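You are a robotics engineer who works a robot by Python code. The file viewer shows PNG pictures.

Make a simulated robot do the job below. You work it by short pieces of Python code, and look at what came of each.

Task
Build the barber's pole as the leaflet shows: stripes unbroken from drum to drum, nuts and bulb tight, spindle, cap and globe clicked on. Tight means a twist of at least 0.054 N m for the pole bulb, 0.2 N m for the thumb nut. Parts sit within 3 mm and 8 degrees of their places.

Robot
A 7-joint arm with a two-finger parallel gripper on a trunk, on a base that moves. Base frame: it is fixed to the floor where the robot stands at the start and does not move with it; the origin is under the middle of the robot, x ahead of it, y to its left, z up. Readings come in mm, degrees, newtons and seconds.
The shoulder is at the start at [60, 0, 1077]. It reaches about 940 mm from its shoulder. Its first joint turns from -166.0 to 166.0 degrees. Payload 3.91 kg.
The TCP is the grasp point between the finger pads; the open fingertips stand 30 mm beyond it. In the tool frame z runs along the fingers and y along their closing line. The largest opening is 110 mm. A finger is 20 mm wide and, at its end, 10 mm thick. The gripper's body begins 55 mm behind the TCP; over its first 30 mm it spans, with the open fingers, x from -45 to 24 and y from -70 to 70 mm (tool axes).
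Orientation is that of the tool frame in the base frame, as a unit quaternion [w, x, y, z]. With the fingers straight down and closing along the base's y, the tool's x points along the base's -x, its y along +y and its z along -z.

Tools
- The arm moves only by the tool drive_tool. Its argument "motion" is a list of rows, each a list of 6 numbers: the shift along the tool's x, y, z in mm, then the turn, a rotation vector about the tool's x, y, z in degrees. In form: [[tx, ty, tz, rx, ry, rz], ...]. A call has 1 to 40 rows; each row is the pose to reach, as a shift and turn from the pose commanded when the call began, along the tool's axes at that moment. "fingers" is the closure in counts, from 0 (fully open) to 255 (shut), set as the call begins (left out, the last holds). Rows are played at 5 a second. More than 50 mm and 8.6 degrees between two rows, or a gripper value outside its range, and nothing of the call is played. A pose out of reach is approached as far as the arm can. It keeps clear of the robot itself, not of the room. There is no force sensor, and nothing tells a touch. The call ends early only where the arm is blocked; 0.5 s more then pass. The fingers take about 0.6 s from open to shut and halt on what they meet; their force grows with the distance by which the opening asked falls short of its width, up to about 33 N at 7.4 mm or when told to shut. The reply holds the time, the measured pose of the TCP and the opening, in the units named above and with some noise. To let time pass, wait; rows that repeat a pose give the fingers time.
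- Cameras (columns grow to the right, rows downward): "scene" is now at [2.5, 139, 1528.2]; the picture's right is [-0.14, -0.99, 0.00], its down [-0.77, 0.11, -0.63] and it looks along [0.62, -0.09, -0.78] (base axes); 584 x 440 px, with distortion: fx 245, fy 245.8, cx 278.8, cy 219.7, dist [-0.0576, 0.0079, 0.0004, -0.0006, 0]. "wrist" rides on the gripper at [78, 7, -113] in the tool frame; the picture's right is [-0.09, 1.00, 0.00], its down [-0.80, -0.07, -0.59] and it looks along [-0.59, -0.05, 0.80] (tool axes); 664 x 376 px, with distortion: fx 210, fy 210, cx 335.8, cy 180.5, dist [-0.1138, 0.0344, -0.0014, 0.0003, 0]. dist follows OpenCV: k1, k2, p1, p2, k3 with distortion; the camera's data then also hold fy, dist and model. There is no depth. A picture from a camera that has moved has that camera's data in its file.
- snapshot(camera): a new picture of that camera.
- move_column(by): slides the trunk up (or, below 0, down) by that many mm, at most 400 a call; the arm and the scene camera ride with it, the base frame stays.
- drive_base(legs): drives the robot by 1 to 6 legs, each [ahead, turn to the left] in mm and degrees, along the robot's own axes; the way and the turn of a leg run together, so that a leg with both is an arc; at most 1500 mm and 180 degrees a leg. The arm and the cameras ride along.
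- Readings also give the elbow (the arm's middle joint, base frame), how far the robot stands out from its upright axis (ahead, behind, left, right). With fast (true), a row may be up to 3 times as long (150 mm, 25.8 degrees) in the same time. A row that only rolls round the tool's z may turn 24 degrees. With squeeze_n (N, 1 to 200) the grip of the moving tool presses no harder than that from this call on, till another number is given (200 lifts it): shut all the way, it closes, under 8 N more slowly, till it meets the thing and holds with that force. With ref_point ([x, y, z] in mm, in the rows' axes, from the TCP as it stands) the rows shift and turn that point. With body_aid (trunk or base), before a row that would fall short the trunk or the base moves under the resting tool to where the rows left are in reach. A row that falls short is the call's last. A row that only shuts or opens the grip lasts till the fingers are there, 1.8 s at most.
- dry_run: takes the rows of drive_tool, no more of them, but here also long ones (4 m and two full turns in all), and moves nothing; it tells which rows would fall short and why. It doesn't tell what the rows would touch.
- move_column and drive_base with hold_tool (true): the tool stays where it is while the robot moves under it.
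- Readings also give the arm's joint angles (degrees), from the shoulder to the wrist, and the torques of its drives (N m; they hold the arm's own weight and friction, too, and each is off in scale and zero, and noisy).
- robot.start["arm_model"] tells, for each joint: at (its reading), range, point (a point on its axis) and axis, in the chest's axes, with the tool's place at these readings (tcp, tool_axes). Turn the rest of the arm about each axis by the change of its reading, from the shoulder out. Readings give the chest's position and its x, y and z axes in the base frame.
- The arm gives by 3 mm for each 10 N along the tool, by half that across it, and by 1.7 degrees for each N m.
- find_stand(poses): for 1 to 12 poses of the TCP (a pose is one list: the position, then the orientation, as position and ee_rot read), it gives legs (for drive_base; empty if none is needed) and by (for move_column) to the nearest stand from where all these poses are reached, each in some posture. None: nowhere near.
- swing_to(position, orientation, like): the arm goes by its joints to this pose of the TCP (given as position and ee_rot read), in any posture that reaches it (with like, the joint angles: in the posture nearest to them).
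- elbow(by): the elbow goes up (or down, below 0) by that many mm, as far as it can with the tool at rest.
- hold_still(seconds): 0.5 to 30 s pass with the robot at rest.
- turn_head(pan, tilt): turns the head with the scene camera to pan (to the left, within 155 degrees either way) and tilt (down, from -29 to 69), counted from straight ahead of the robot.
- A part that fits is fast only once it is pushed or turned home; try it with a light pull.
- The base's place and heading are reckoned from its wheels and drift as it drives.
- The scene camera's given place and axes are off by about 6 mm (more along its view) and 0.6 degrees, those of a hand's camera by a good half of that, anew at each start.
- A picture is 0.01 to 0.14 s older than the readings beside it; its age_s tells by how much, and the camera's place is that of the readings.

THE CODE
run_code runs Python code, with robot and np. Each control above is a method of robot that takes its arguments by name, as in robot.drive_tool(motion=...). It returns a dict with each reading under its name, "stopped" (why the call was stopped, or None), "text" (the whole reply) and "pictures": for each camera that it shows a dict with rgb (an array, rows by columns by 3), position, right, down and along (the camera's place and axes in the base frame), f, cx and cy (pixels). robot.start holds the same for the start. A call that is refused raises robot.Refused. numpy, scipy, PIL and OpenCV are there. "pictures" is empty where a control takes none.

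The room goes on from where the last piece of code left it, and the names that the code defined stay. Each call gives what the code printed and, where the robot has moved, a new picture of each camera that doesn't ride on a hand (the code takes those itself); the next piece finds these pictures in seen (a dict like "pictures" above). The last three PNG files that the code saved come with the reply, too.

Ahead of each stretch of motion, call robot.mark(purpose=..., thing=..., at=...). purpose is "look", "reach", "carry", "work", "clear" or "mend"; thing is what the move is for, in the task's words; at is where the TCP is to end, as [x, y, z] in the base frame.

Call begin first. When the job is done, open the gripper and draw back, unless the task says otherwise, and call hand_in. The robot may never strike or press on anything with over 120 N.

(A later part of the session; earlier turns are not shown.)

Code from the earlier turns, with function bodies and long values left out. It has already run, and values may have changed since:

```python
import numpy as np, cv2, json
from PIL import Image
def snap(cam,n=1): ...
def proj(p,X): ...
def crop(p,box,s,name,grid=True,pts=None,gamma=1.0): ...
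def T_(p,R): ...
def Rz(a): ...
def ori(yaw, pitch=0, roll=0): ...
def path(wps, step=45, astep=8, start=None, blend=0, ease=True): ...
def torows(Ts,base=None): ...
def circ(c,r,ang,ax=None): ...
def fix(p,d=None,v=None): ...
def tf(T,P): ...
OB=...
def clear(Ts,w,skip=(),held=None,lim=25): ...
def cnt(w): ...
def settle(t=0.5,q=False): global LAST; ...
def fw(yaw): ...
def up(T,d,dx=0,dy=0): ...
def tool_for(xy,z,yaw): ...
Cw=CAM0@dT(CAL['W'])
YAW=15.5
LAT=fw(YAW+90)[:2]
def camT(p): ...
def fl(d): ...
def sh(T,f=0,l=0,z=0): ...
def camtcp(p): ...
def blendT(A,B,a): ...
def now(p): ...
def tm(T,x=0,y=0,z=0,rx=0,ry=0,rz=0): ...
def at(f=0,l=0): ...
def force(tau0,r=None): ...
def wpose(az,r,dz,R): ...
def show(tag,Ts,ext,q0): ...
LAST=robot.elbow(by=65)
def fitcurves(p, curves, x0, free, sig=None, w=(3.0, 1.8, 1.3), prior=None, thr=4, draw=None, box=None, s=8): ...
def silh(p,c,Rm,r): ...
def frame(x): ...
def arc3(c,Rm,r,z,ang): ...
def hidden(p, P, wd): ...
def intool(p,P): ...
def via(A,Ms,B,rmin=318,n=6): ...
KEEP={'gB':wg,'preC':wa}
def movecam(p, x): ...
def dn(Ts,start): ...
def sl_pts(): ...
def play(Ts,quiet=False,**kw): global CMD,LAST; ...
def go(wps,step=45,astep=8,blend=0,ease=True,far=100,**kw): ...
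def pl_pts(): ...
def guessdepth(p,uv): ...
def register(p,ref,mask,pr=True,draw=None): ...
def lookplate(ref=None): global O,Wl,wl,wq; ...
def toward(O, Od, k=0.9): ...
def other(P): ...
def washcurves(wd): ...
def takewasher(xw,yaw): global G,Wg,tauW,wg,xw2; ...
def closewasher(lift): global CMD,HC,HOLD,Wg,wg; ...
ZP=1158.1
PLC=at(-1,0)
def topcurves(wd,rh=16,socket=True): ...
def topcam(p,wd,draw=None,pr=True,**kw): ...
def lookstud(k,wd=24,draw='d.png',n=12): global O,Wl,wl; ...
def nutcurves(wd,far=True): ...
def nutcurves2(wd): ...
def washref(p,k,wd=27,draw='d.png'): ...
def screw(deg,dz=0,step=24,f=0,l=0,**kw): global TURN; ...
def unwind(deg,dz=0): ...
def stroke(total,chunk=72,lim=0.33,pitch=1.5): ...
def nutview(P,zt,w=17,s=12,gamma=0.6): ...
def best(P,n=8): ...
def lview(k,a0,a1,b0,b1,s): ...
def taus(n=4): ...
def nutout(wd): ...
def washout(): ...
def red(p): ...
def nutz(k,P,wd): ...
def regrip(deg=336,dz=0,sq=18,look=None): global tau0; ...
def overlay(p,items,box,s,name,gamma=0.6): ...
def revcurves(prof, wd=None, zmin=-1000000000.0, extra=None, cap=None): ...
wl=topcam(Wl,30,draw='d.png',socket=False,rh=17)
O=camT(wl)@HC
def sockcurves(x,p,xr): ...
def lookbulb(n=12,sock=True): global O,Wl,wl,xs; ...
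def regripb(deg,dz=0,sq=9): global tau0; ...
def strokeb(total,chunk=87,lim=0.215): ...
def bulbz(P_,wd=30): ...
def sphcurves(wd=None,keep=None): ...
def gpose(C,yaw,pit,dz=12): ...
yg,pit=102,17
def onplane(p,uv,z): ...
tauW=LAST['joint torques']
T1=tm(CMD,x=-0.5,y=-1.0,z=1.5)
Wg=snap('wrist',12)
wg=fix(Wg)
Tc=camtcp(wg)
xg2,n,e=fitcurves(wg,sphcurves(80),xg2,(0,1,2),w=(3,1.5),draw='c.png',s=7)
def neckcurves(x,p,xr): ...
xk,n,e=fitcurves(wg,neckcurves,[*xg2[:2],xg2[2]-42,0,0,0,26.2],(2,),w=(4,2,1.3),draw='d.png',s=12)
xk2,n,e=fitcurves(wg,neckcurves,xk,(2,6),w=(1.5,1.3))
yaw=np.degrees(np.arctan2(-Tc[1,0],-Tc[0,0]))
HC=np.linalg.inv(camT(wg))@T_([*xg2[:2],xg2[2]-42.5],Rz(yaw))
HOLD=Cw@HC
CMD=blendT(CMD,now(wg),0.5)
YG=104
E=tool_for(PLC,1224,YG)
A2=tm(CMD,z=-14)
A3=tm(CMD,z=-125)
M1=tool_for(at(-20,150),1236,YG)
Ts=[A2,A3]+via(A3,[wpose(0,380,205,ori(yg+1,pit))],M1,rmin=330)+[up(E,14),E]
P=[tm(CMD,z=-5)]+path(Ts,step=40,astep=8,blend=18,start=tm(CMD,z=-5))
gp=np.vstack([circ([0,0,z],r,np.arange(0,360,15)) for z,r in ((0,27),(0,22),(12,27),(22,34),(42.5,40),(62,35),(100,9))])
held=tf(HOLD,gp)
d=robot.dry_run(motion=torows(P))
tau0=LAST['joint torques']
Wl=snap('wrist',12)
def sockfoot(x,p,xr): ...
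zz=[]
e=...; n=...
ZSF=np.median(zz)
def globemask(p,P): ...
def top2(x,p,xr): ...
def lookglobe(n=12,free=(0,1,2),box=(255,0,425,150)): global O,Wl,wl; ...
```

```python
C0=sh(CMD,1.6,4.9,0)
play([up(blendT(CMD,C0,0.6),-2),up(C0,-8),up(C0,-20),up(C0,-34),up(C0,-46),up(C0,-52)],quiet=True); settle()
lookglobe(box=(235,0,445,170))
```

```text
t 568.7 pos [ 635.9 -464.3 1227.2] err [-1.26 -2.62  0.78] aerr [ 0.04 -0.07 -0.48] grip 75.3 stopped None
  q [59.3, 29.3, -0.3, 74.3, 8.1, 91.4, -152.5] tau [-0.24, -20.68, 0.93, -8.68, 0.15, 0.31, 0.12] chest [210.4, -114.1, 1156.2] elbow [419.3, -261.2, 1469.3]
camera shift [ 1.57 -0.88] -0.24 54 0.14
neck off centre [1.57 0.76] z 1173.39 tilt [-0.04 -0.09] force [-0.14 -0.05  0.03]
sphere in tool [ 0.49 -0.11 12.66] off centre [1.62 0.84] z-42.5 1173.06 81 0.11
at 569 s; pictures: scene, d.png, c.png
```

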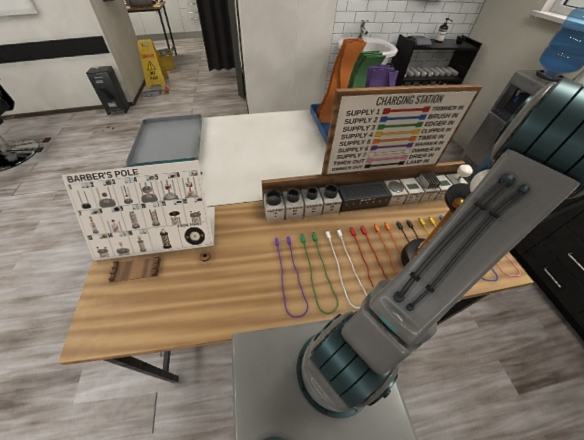

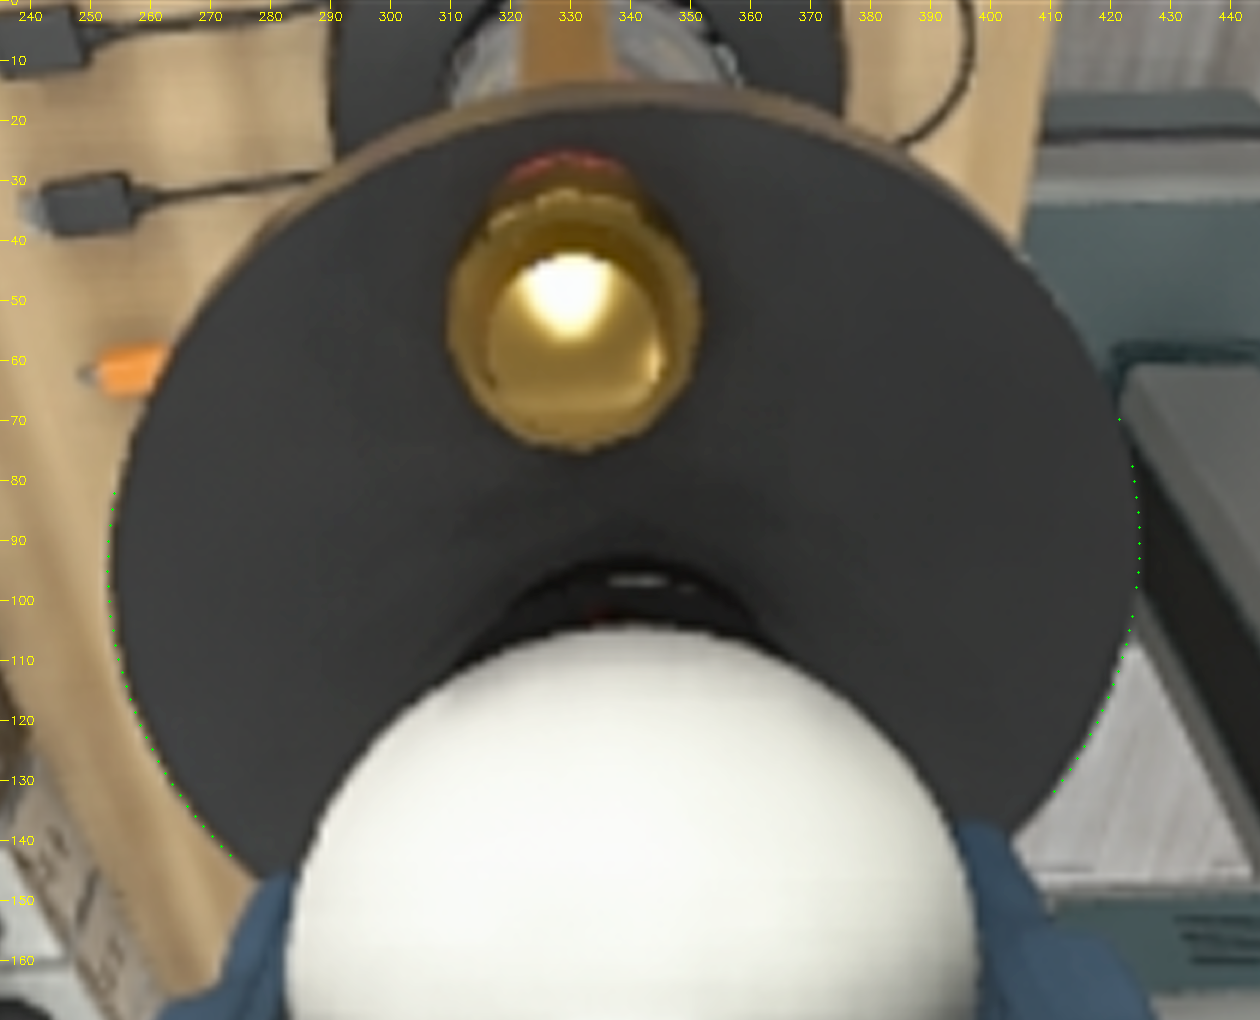

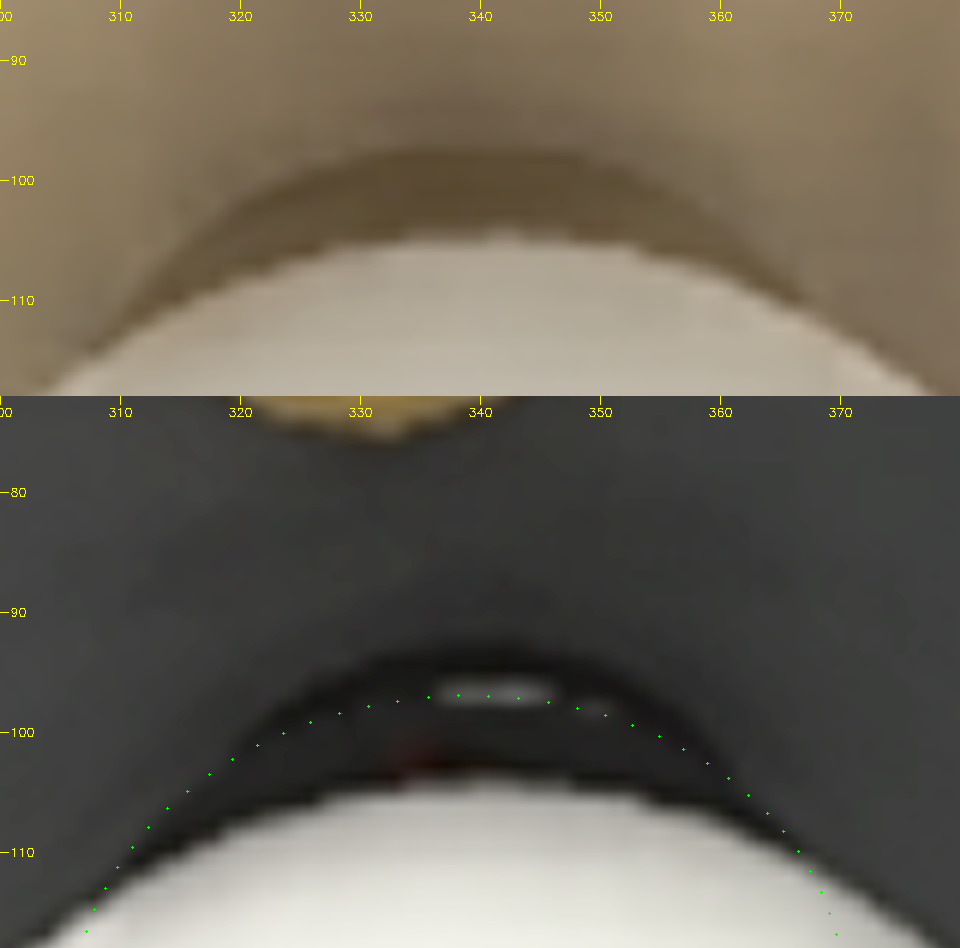

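```python
def nearrim(x,p,xr):
    c,Rm=frame(x); xm=x if xr is None else xr; a0,ha,dz=silh(p,*frame(xm),73.8)
    return [(*arc3(c,Rm,x[6],0,a0+np.linspace(-32,32,50)),np.ones(50,bool))]
p=fix(KEEP['g_pre']); xt,n_,e=fitcurves(p,top2,[*PLC,ZP,0,0,0],(0,1,2),w=(5,2.5,1.3)); p=movecam(p,np.r_[np.r_[PLC,ZP]-xt[:3],0,0,0])
xx,n_,e=fitcurves(p,nearrim,[*PLC,ZP,0,0,0,73.8],(6,),w=(1.5,1.2),draw='e.png',s=10); print(xx,n_,e); RN=xx[6]
def top2(x,p,xr):
    c,Rm=frame(x); xm=x if xr is None else xr; a0,ha,dz=silh(p,*frame(xm),73.8); out=[]
    out.append((*arc3(c,Rm,73.8,0,a0+np.linspace(ha+12,348-ha,130)),np.ones(130,bool)))
    out.append((*arc3(c,Rm,RN,0,a0+np.linspace(-32,32,40)),np.ones(40,bool)))
    if xr is None: out=[(P,T,m&~hidden(p,P,77)&globemask(p,P)) for P,T,m in out]
    return out
def lookglobe(n=12,box=(235,0,445,170)):
    global Wl,wl,O
    Wl=snap('wrist',n); p=fix(Wl); xt,n_,e=fitcurves(p,top2,[*X0,0,0,0],(0,1,2),w=(2.2,1.5,1.2),draw='d.png',s=6,box=box)
    dl=np.r_[PLC,ZP]-xt[:3]; print('camera shift',fl(dl[:2]),round(dl[2],2),n_,round(e,2)); assert np.abs(dl).max()<7
    wl=movecam(p,np.r_[dl,0,0,0]); O=camT(wl)@HC
    print('neck off centre',fl(O[:2,3]-PLC),'z %.2f'%O[2,3],'tilt',np.degrees(fl(O[:2,2])),'force',force(tau0))
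    xs_,n_,e=fitcurves(wl,sphcurves(78),[*tf(O,[[0,0,42.5]])[0],40],(0,1,2),w=(4,3,1.5)); print('sphere in tool',intool(wl,xs_[:3]),'off centre',fl(xs_[:2]-PLC),'z-42.5 %.2f'%(xs_[2]-42.5),n_,round(e,2))
    crop(Wl,(300,78,380,118),12,'c.png',gamma=0.55,pts=proj(wl,tf(O,circ([0,0,0.3],26.9,np.arange(0,360,4)))))
X0=np.r_[PLC-1.6*fw(YAW)[:2]+1.5*LAT,ZP-0.5]
lookglobe()
```

```text
[ 636.2  -463.84 1158.1     0.      0.      0.     73.79] 44 0.15003715421418004
camera shift [ 1.54 -1.24] -0.3 90 0.15
neck off centre [1.54 0.4 ] z 1173.33 tilt [-0.04 -0.09] force [-0.14 -0.05  0.03]
sphere in tool [ 0.49 -0.11 12.67] off centre [1.58 0.48] z-42.5 1172.99 80 0.12
at 569 s; pictures: e.png, d.png, c.png
```

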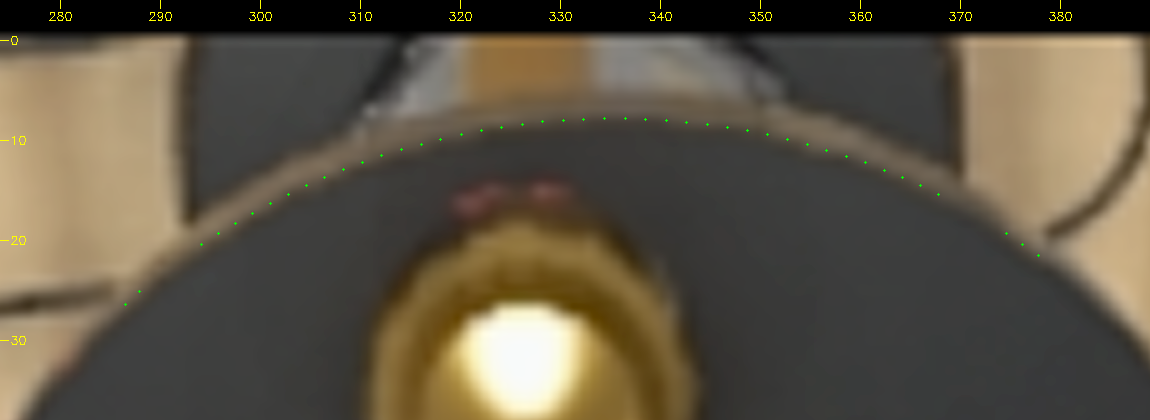

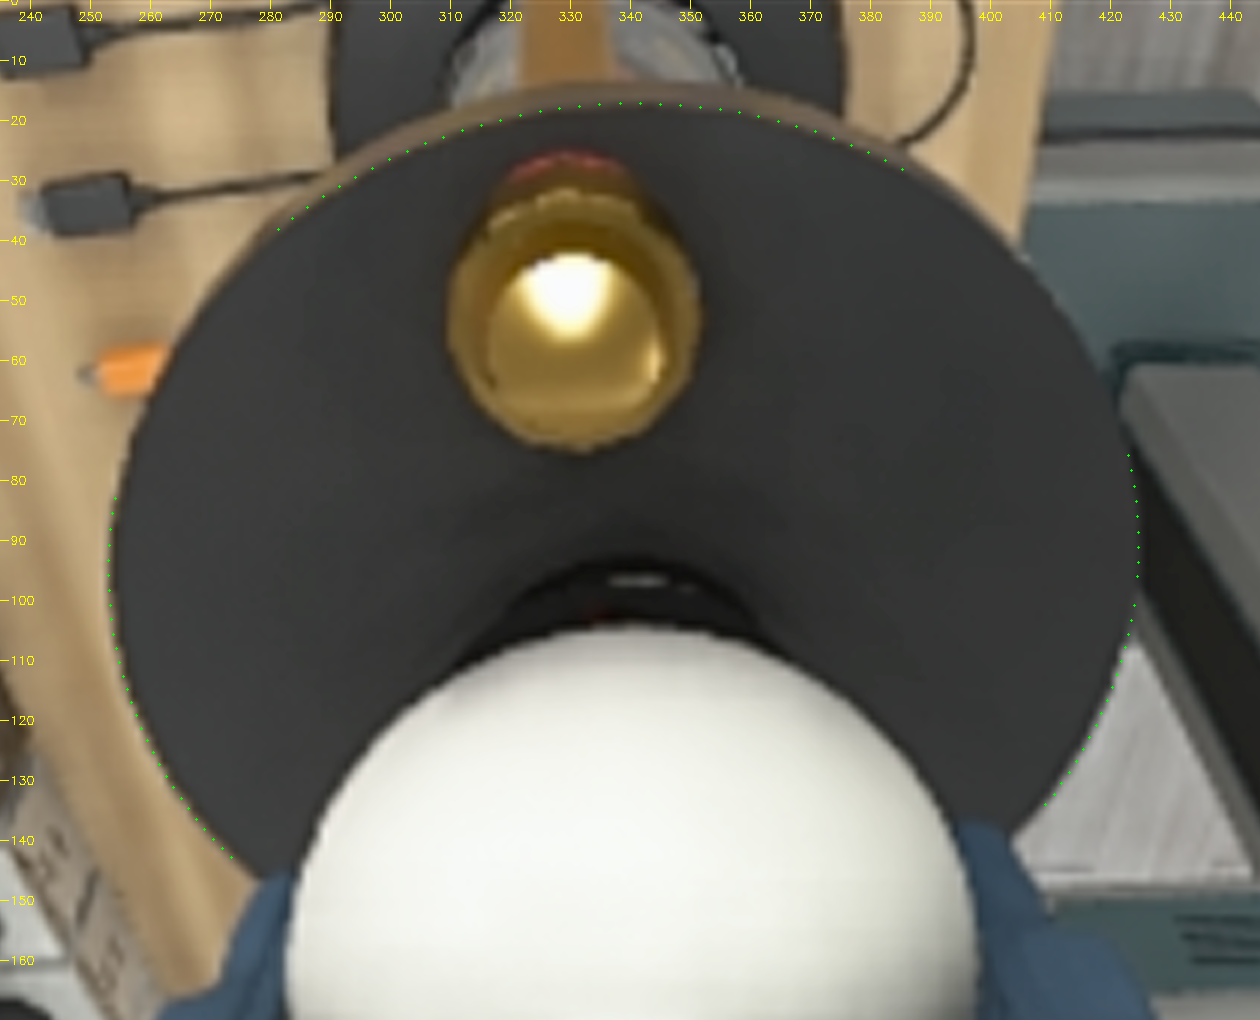

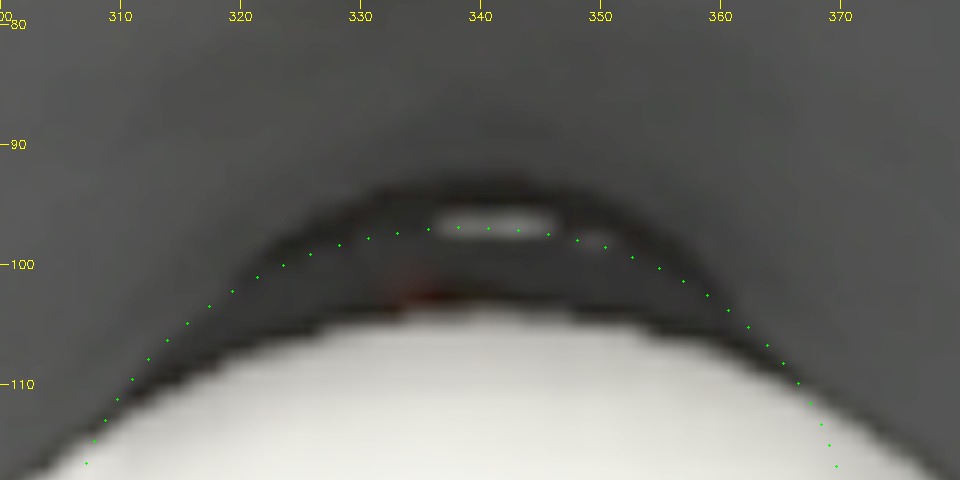

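```python
C0=sh(CMD,-1.3,-0.75,0)
play([up(C0,-3),up(C0,-7),up(C0,-10)],quiet=True); settle(); lookglobe(); KEEP['g_set']=Wl
```

```text
t 570.2 pos [ 634.  -465.  1219.6] err [-2.11 -2.25  3.18] aerr [-0.19 -0.08 -0.06] grip 75.3 stopped None
  q [59.2, 29.2, -0.3, 75.8, 7.8, 89.9, -152.8] tau [-0.86, -20.87, 1.6, -8.28, 0.54, 0.49, 0.09] chest [210.4, -114.3, 1156.1] elbow [416.7, -260.1, 1470.0]
camera shift [ 1.77 -0.54] 0.39 86 0.11
neck off centre [0.73 0.96] z 1164.64 tilt [0.2  0.14] force [0.68 1.61 0.11]
sphere in tool [ 0.45 -0.11 12.74] off centre [0.95 1.26] z-42.5 1164.24 80 0.17
at 570 s; pictures: scene, d.png, c.png
```

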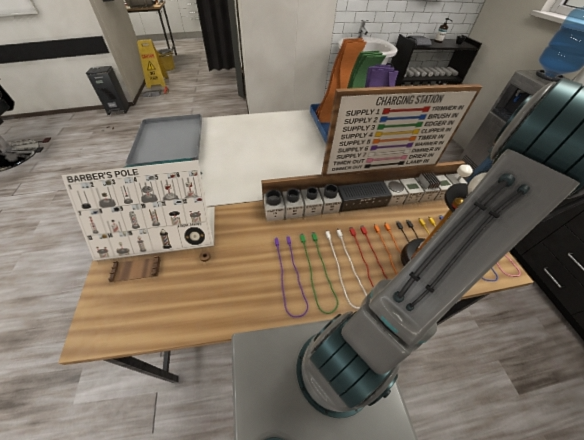

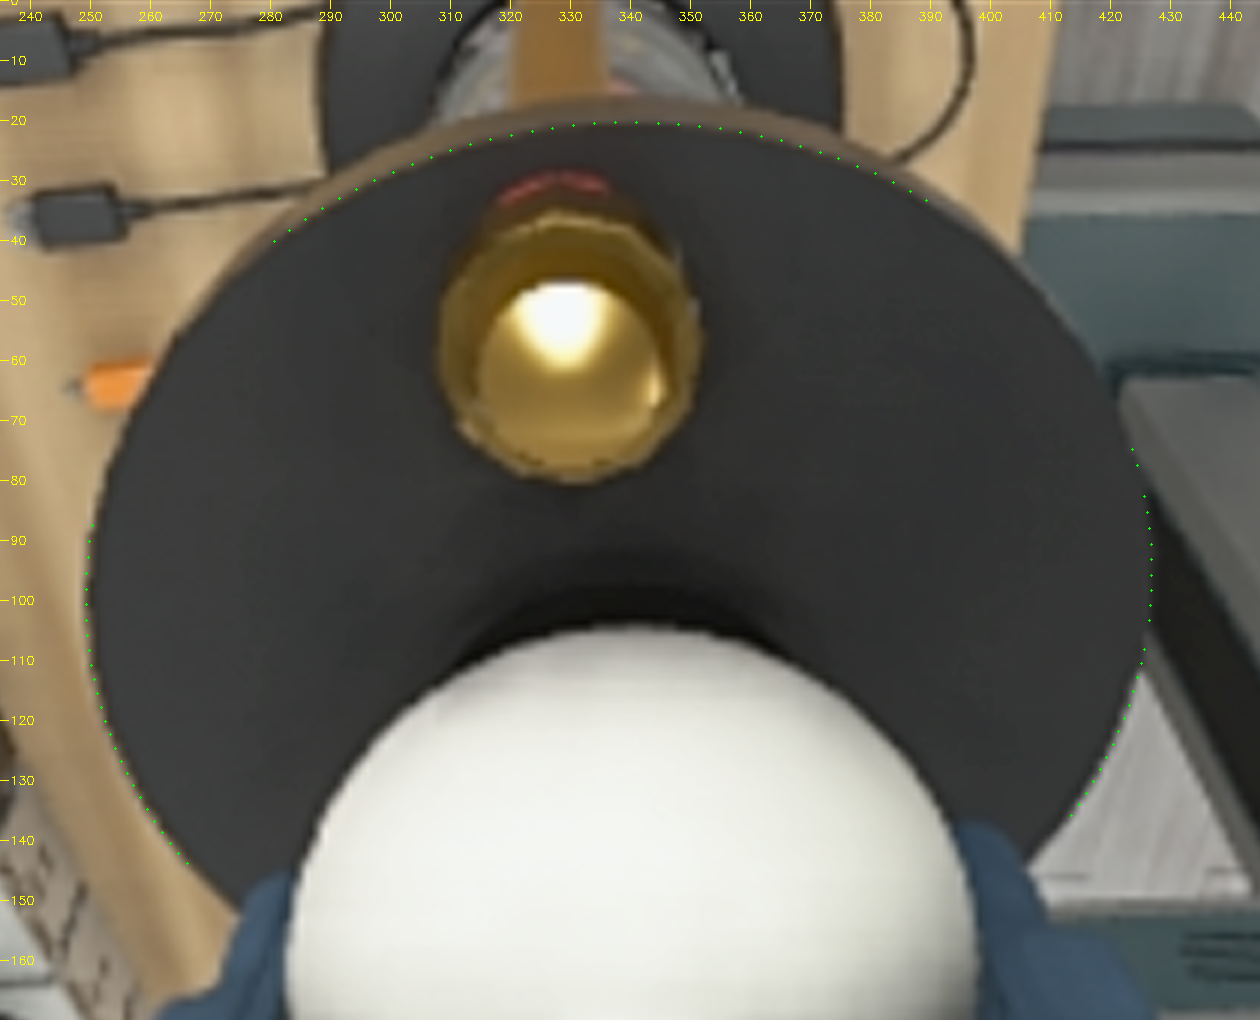

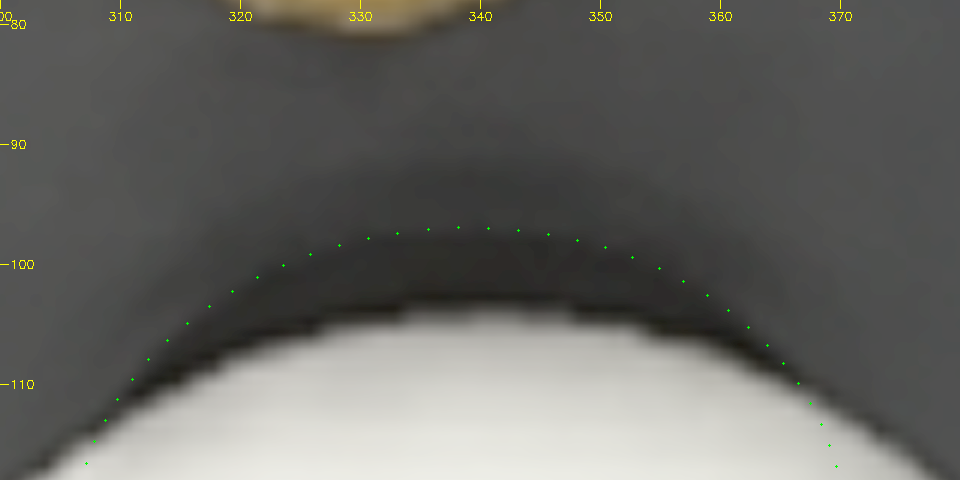

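```python
robot.mark(purpose='work',thing='globe',at=[float(v) for v in tool_for(PLC,1158.3,YG)[:3,3]])
C0=sh(CMD,-0.5,-0.8,0)
play([up(C0,-2.5),up(C0,-5.5),up(C0,-8.5)],fingers=255,squeeze_n=32,quiet=True); settle(); lookglobe(); KEEP['g_press1']=Wl
```

```text
t 571.5 pos [ 634.3 -465.2 1212.9] err [-1.54 -1.54  4.98] aerr [-0.04 -0.07  0.01] grip 75.2 stopped None
  q [59.4, 29.6, -0.2, 76.1, 7.9, 89.3, -153.2] tau [-0.99, -17.62, 1.07, -7.33, 0.05, -0.17, 0.18] chest [210.0, -113.8, 1156.2] elbow [417.0, -264.7, 1469.2]
camera shift [ 1.15 -2.32] -0.03 87 0.1
neck off centre [0.06 0.02] z 1159.04 tilt [-0.12  0.05] force [ 1.1  -0.53 -5.74]
sphere in tool [ 0.48 -0.13 12.61] off centre [0.06 0.2 ] z-42.5 1158.76 81 0.14
at 572 s; pictures: scene, d.png, c.png
```

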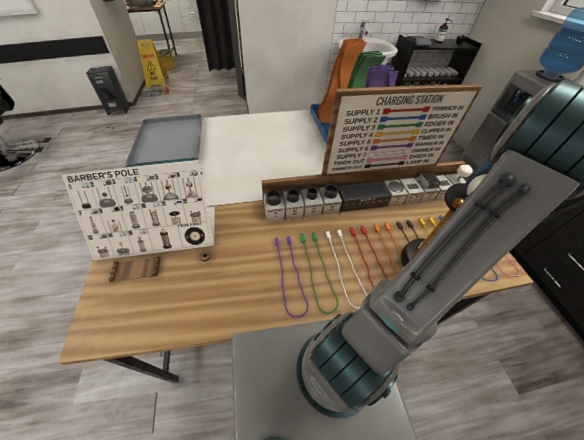

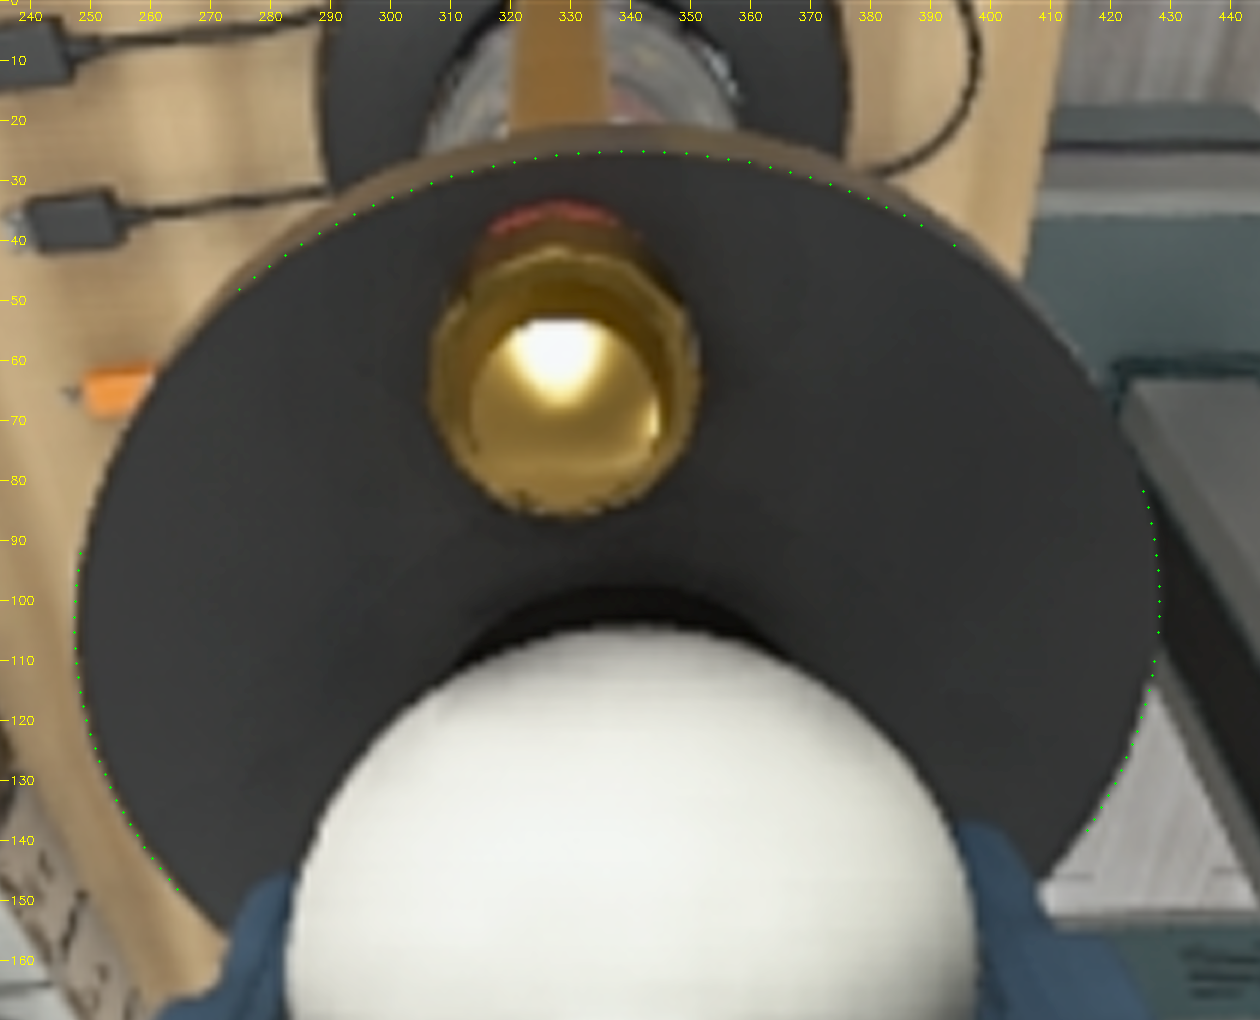

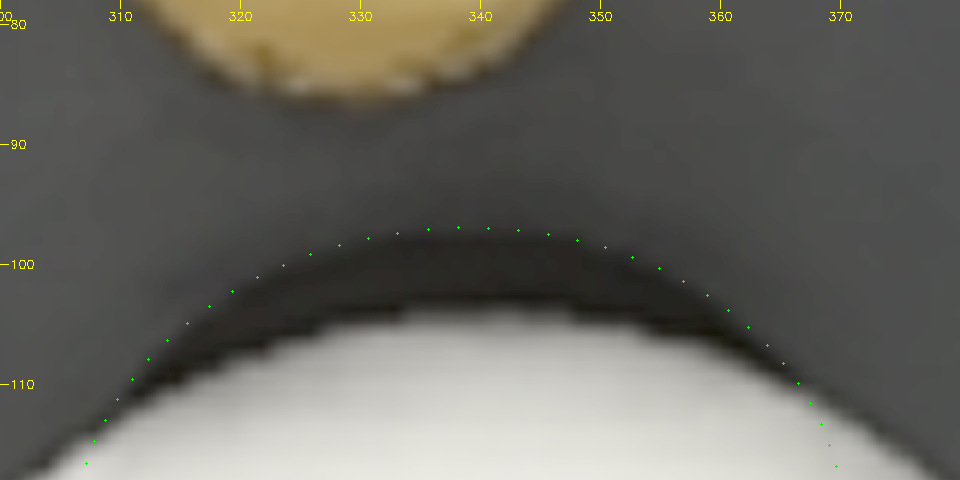

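```python
C0=CMD.copy()
play([up(C0,-3),up(C0,-6),up(C0,-8)],quiet=True); settle(); lookglobe(); KEEP['g_press2']=Wl; zg=O[2,3]; Fp=force(tau0)[2]
```

```text
t 572.8 pos [ 634.2 -465.2 1212.8] err [-1.64 -1.54 12.88] aerr [-0.34 -0.27 -0.01] grip 75.2 stopped None
  q [59.4, 29.6, -0.2, 76.2, 7.8, 89.0, -153.2] tau [0.34, -8.85, 0.01, -1.0, -0.88, -0.43, 0.11] chest [210.9, -112.0, 1156.3] elbow [417.0, -264.7, 1469.2]
camera shift [ 2.4  -1.87] 0.66 85 0.11
neck off centre [ 0.06 -0.18] z 1158.91 tilt [-0.08  0.37] force [ -2.71   1.63 -23.36]
sphere in tool [ 0.43 -0.12 12.66] off centre [0.08 0.28] z-42.5 1158.59 80 0.14
at 573 s; pictures: scene, d.png, c.png
```

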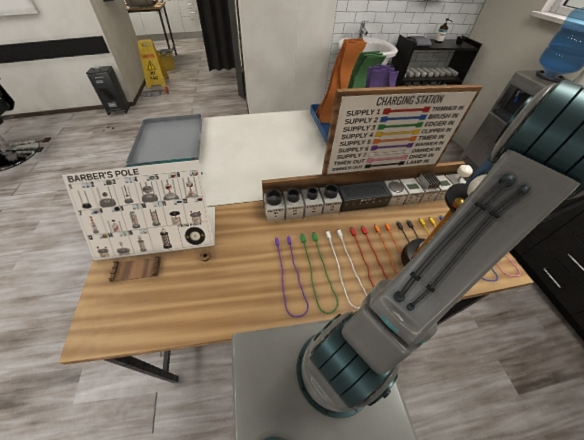

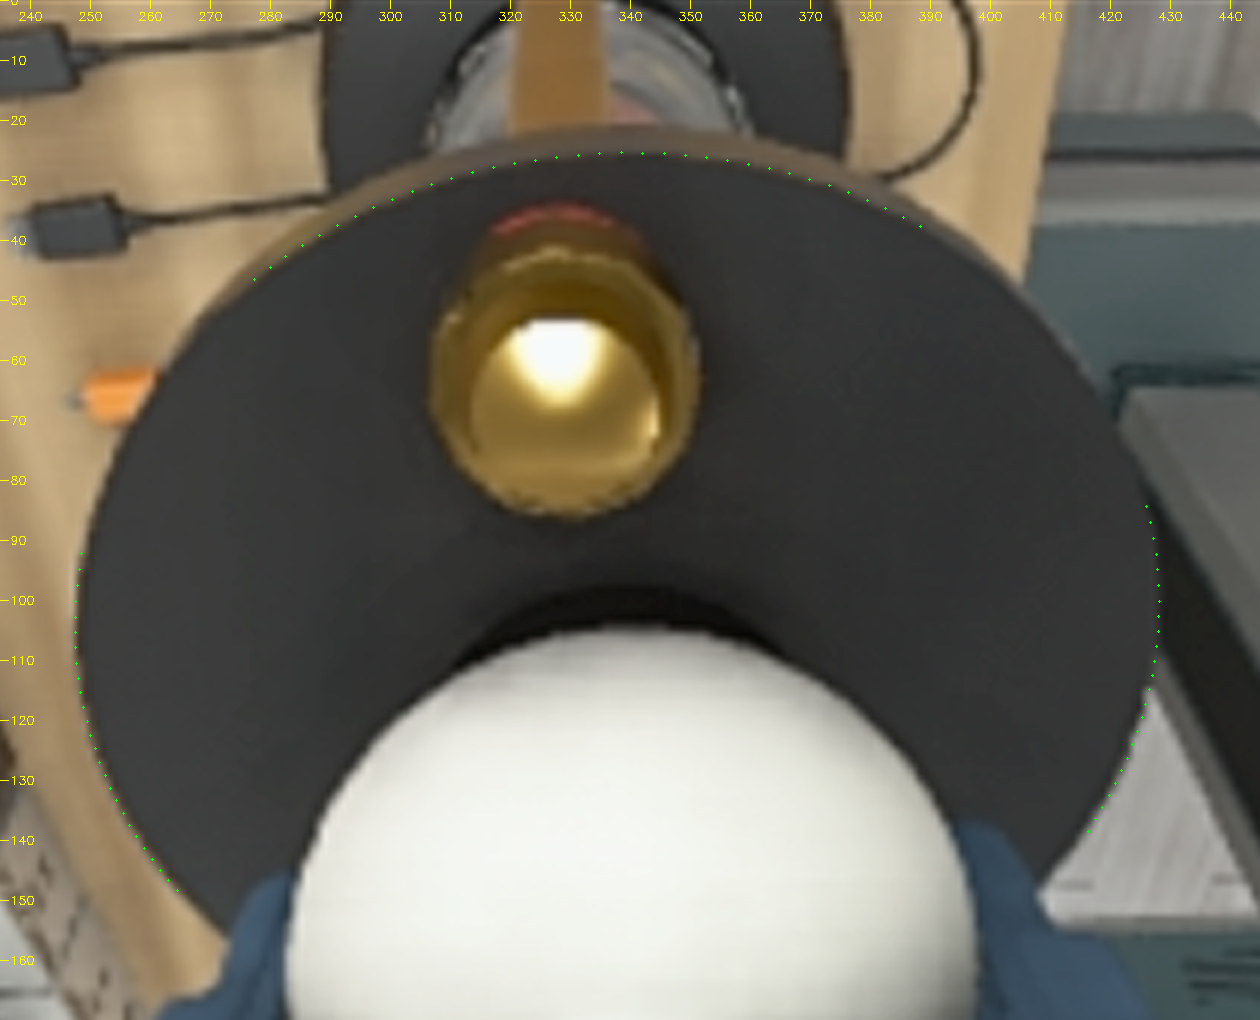

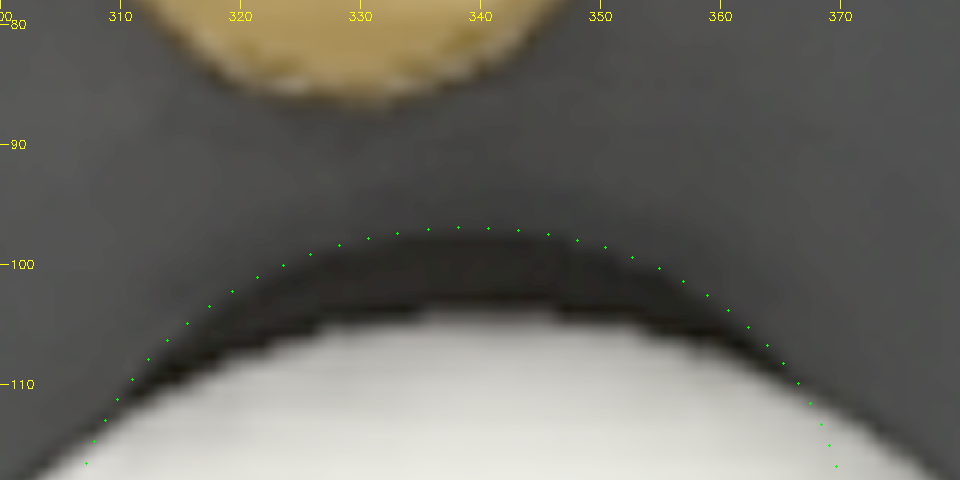

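```python
C0=CMD.copy()
play([up(C0,5),up(C0,10),up(C0,13)],quiet=True); settle(); lookglobe(); KEEP['g_pull']=Wl; print('rise',O[2,3]-zg)
```

```text
t 574.2 pos [ 634.2 -465.2 1212.8] err [-1.64 -1.54 -0.12] aerr [-0.34 -0.27 -0.01] grip 75.2 stopped None
  q [59.4, 29.2, -0.2, 76.6, 7.8, 88.8, -153.2] tau [-0.14, -22.11, 0.81, -8.27, 0.08, 1.17, 0.18] chest [210.1, -113.9, 1156.9] elbow [420.7, -259.8, 1471.0]
camera shift [ 2.38 -1.87] 0.67 86 0.1
neck off centre [ 0.07 -0.18] z 1158.94 tilt [-0.05  0.36] force [-2.31  3.22  2.26]
sphere in tool [ 0.43 -0.11 12.58] off centre [0.11 0.25] z-42.5 1158.70 81 0.12
rise 0.03323900421628423
at 574 s; pictures: scene, d.png, c.png
```

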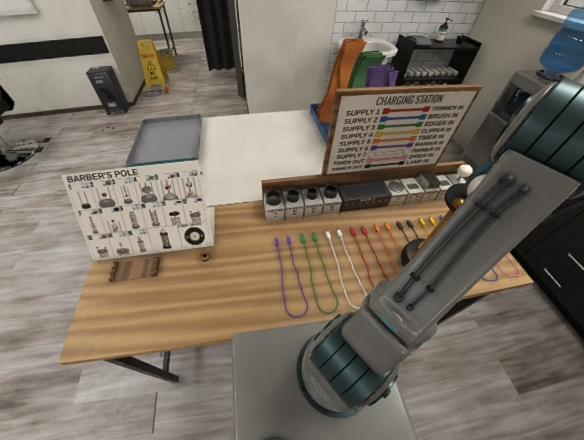

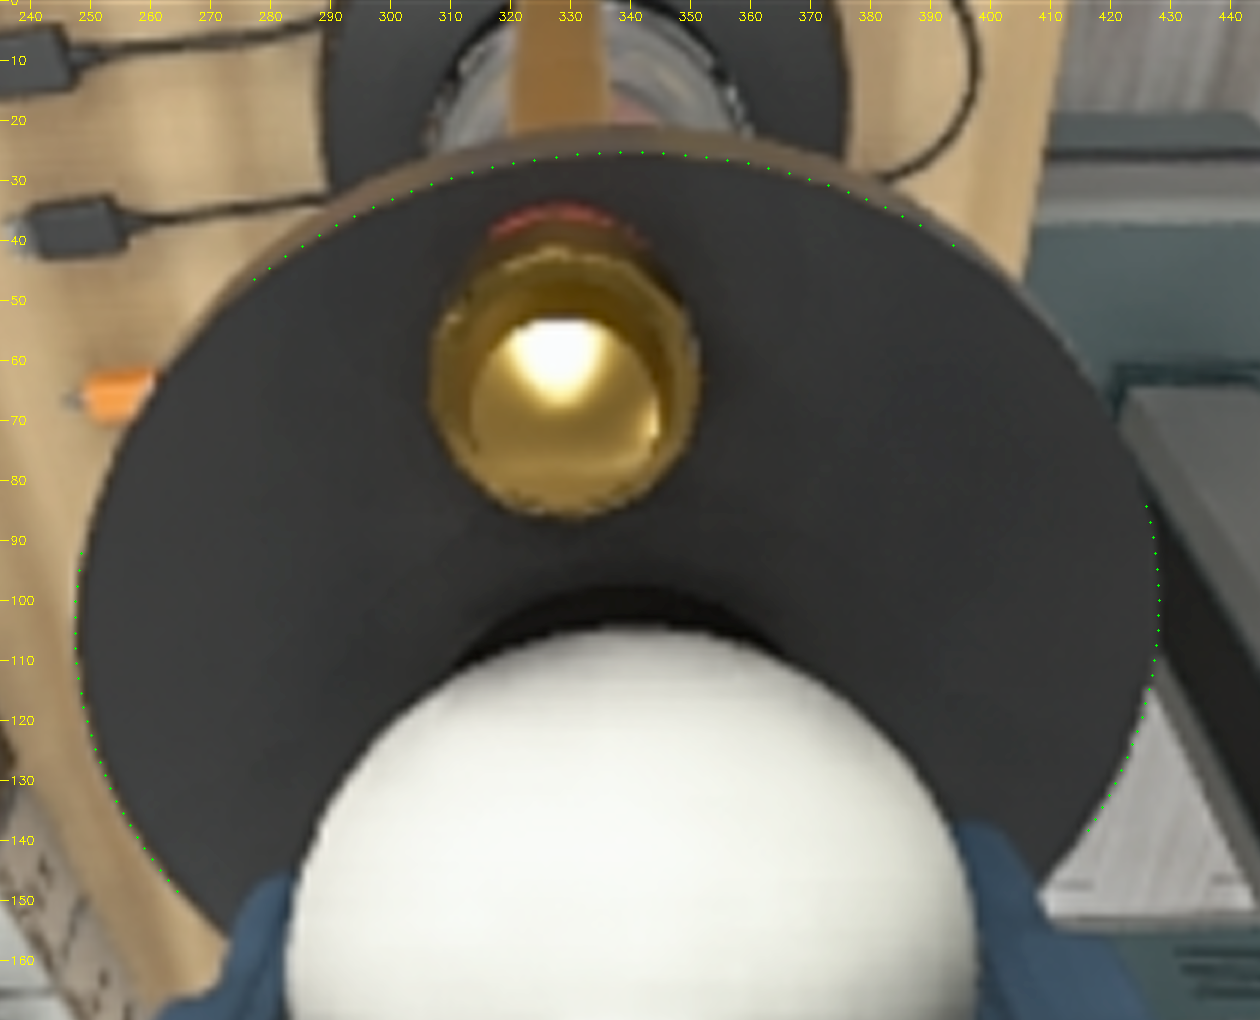

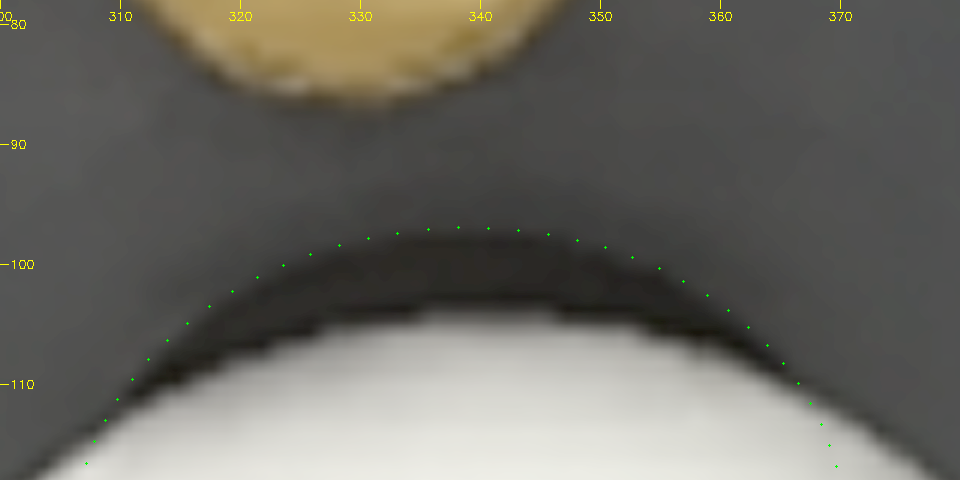

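```python
play([up(CMD,1.8)],quiet=True); settle(); lookglobe(); KEEP['g_pull2']=Wl; print('rise',O[2,3]-zg)
```

```text
t 575.2 pos [ 634.8 -464.7 1217.7] err [-1.04 -1.04  2.98] aerr [-0.12  0.01 -0.05] grip 75.2 stopped None
  q [59.3, 29.3, -0.2, 75.9, 7.7, 89.7, -152.8] tau [0.05, -20.49, 1.01, -8.5, 0.17, 0.22, 0.1] chest [209.6, -113.4, 1157.0] elbow [414.4, -263.6, 1470.4]
camera shift [ 1.23 -1.89] -0.11 88 0.11
neck off centre [0.29 0.63] z 1162.72 tilt [0.05 0.16] force [-0.18 -0.28 -0.42]
sphere in tool [ 0.44 -0.1  12.54] off centre [0.39 0.9 ] z-42.5 1162.51 81 0.11
rise 3.811705352059789
at 575 s; pictures: scene, d.png, c.png
```

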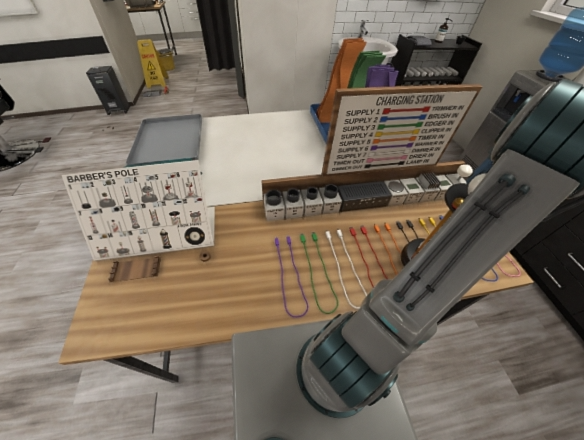

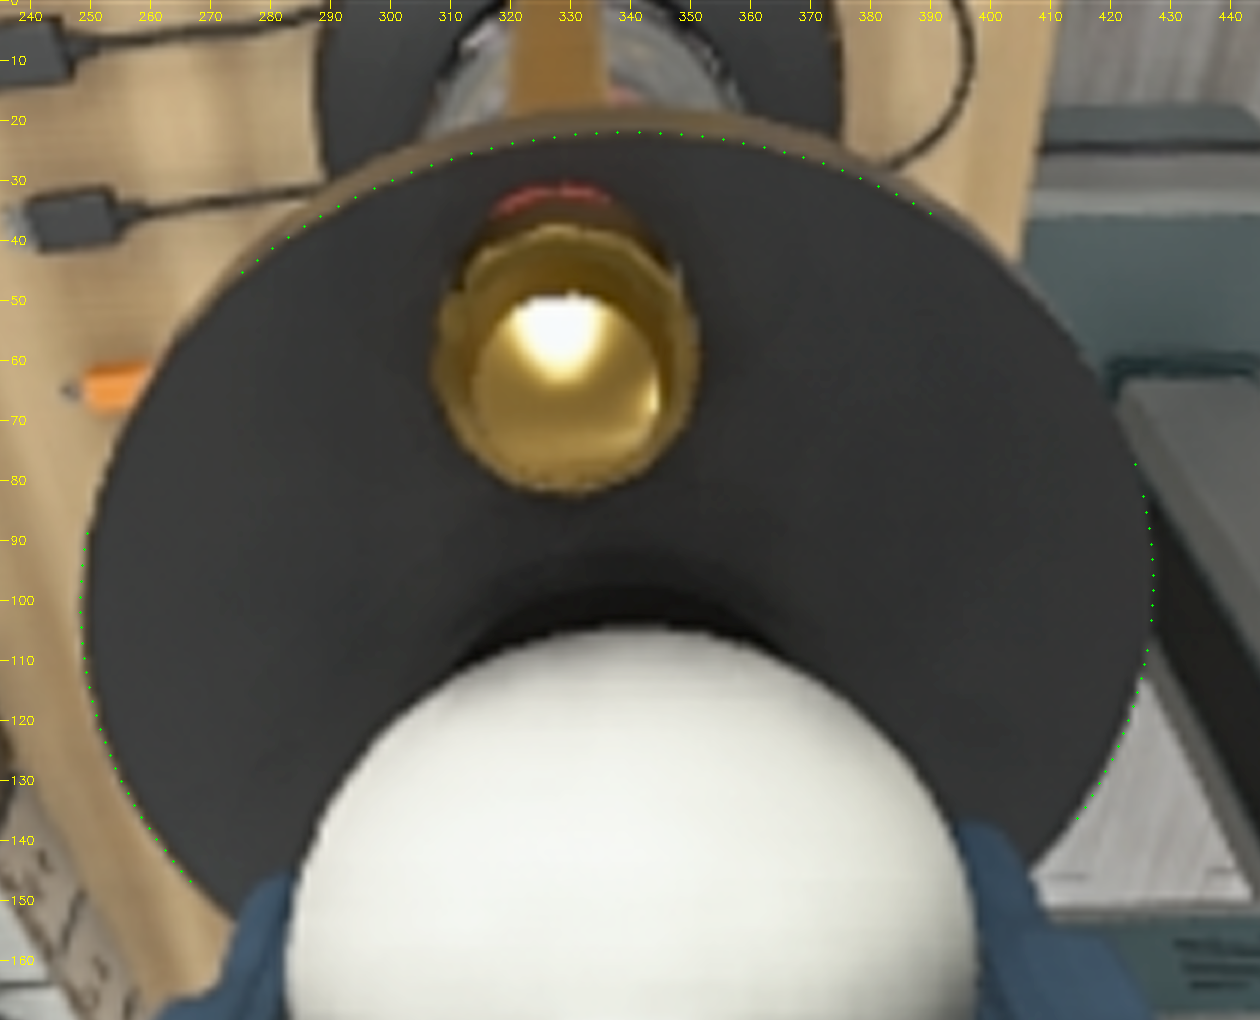

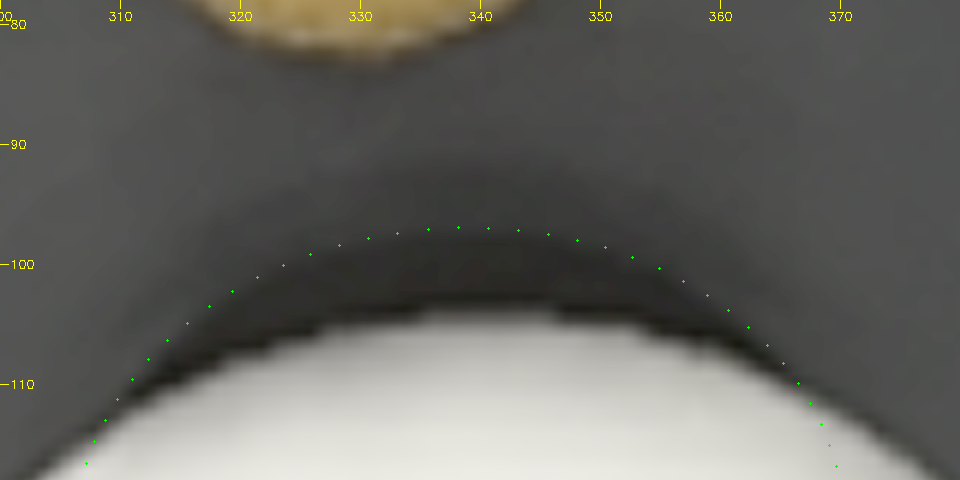

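```python
C0=sh(CMD,-0.2,-0.5,0)
play([up(C0,7),up(C0,15),up(C0,15),up(C0,8),up(C0,2),up(C0,0)],quiet=True)
def gz(n=6):
    p=fix(snap('wrist',n)); xt,n_,e=fitcurves(p,top2,[*X0,0,0,0],(0,1,2),w=(2.2,1.5,1.2)); p=movecam(p,np.r_[np.r_[PLC,ZP]-xt[:3],0,0,0]); Og=camT(p)@HC
    xs_,n_,e=fitcurves(p,sphcurves(78),[*tf(Og,[[0,0,42.5]])[0],40],(0,1,2),w=(4,3,1.5))
    F=force(tau0); print('cmd z %.1f'%CMD[2,3],'neck',fl(Og[:2,3]-PLC),'z %.2f'%Og[2,3],'sphere z %.2f'%(xs_[2]-42.5),'F',F); return Og[2,3],F
gz()
for i in range(7):
    play([up(CMD,-1.6)],quiet=True); z_,F=gz()
    if F[2]<-11: break
```

```text
cmd z 1214.7 neck [-0.4   0.23] z 1161.31 sphere z 1161.10 F [-0.57  0.27 -1.1 ]
cmd z 1213.1 neck [-0.35  0.03] z 1160.77 sphere z 1160.57 F [-0.99 -0.05 -0.04]
cmd z 1211.5 neck [-0.65  0.01] z 1160.25 sphere z 1160.04 F [-0.24  0.1  -1.59]
cmd z 1209.9 neck [ 0.05 -0.18] z 1158.93 sphere z 1158.65 F [-1.04 -0.14 -4.68]
cmd z 1208.3 neck [ 0.06 -0.18] z 1158.92 sphere z 1158.62 F [-0.78 -2.25 -8.47]
cmd z 1206.7 neck [ 0.06 -0.18] z 1158.92 sphere z 1158.62 F [  1.53  -2.85 -13.01]
at 579 s; pictures: scene
```

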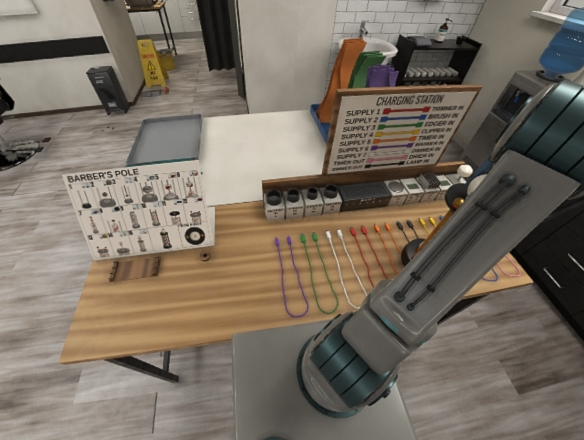

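```python
C0=CMD.copy()
play([up(C0,-4),up(C0,-7.5)],quiet=True); z_,F=gz()
C0=CMD.copy(); d=-F[2]/2.15-1.2
play([up(C0,d*0.5),up(C0,d)],quiet=True); z_,F=gz()
for i in range(3):
    if F[2]>1.0 or z_>1159.4: break
    play([up(CMD,float(np.clip((1.6-F[2])/2.4,0.5,2.0)))],quiet=True); z_,F=gz()
```

```text
cmd z 1199.2 neck [ 0.05 -0.21] z 1158.90 sphere z 1158.60 F [ -1.2   -1.81 -29.9 ]
cmd z 1211.9 neck [ 0.06 -0.29] z 1158.91 sphere z 1158.64 F [-0.57  0.12  0.79]
cmd z 1212.4 neck [ 0.07 -0.28] z 1158.91 sphere z 1158.64 F [ 0.11 -0.43  4.45]
at 581 s; pictures: scene
```

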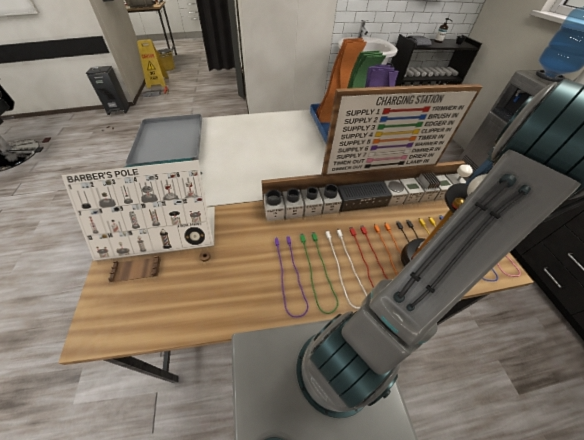

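```python
OB['globe']=(*PLC,40,1158,1260)
E=tool_for(at(-40,300),1290,YG-20)
robot.mark(purpose='clear',thing='globe',at=[float(v) for v in E[:3,3]])
play([up(CMD,-2.5)]*2,fingers=cnt(102),squeeze_n=200,quiet=True); print(LAST['grip_width']); assert LAST['grip_width']>97
Wl=snap('wrist',12); KEEP['g_done']=Wl
p=fix(Wl); xt,n_,e=fitcurves(p,top2,[*X0,0,0,0],(0,1,2),w=(3.5,2.2,1.5,1.2)); p=movecam(p,np.r_[np.r_[PLC,ZP]-xt[:3],0,0,0])
xs_,n_,e=fitcurves(p,sphcurves(102),[*PLC,1201.1,40],(0,1,2),w=(3,1.5),draw='d.png',s=6); print('globe off centre',fl(xs_[:2]-PLC),'neck z %.2f'%(xs_[2]-42.5),n_,e,'in tool',intool(p,xs_[:3]))
assert xs_[2]-42.5<1159.6
A=tm(CMD,z=-105)
P=path([A,up(tool_for(at(-20,120),1285,YG-8),0),E],step=40,astep=8,blend=18)
clear(dn(P,CMD)[5:],102,skip=('table',),lim=25); s=show('out',dn(P,CMD),[E],LAST['joint angles'])
d=robot.dry_run(motion=torows(P)); print(len(P),d['text'][:300])
```

```text
102.4
globe off centre [-0.02  0.27] neck z 1158.69 94 0.10497312936376896 in tool [-0.5  -0.6  12.36]
clear 31 {('finger', 'globe'): (10.5, 0)}
out L 414 end [  52.  -16.    7.  111.   17.   93. -118.] ext [  52.  -16.    7.  111.   17.   93. -118.  219.  -53. 1533.] j2 -16..33 j4max 111 err 0.0
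12 every row is in reach
at 582 s; pictures: scene, d.png
```

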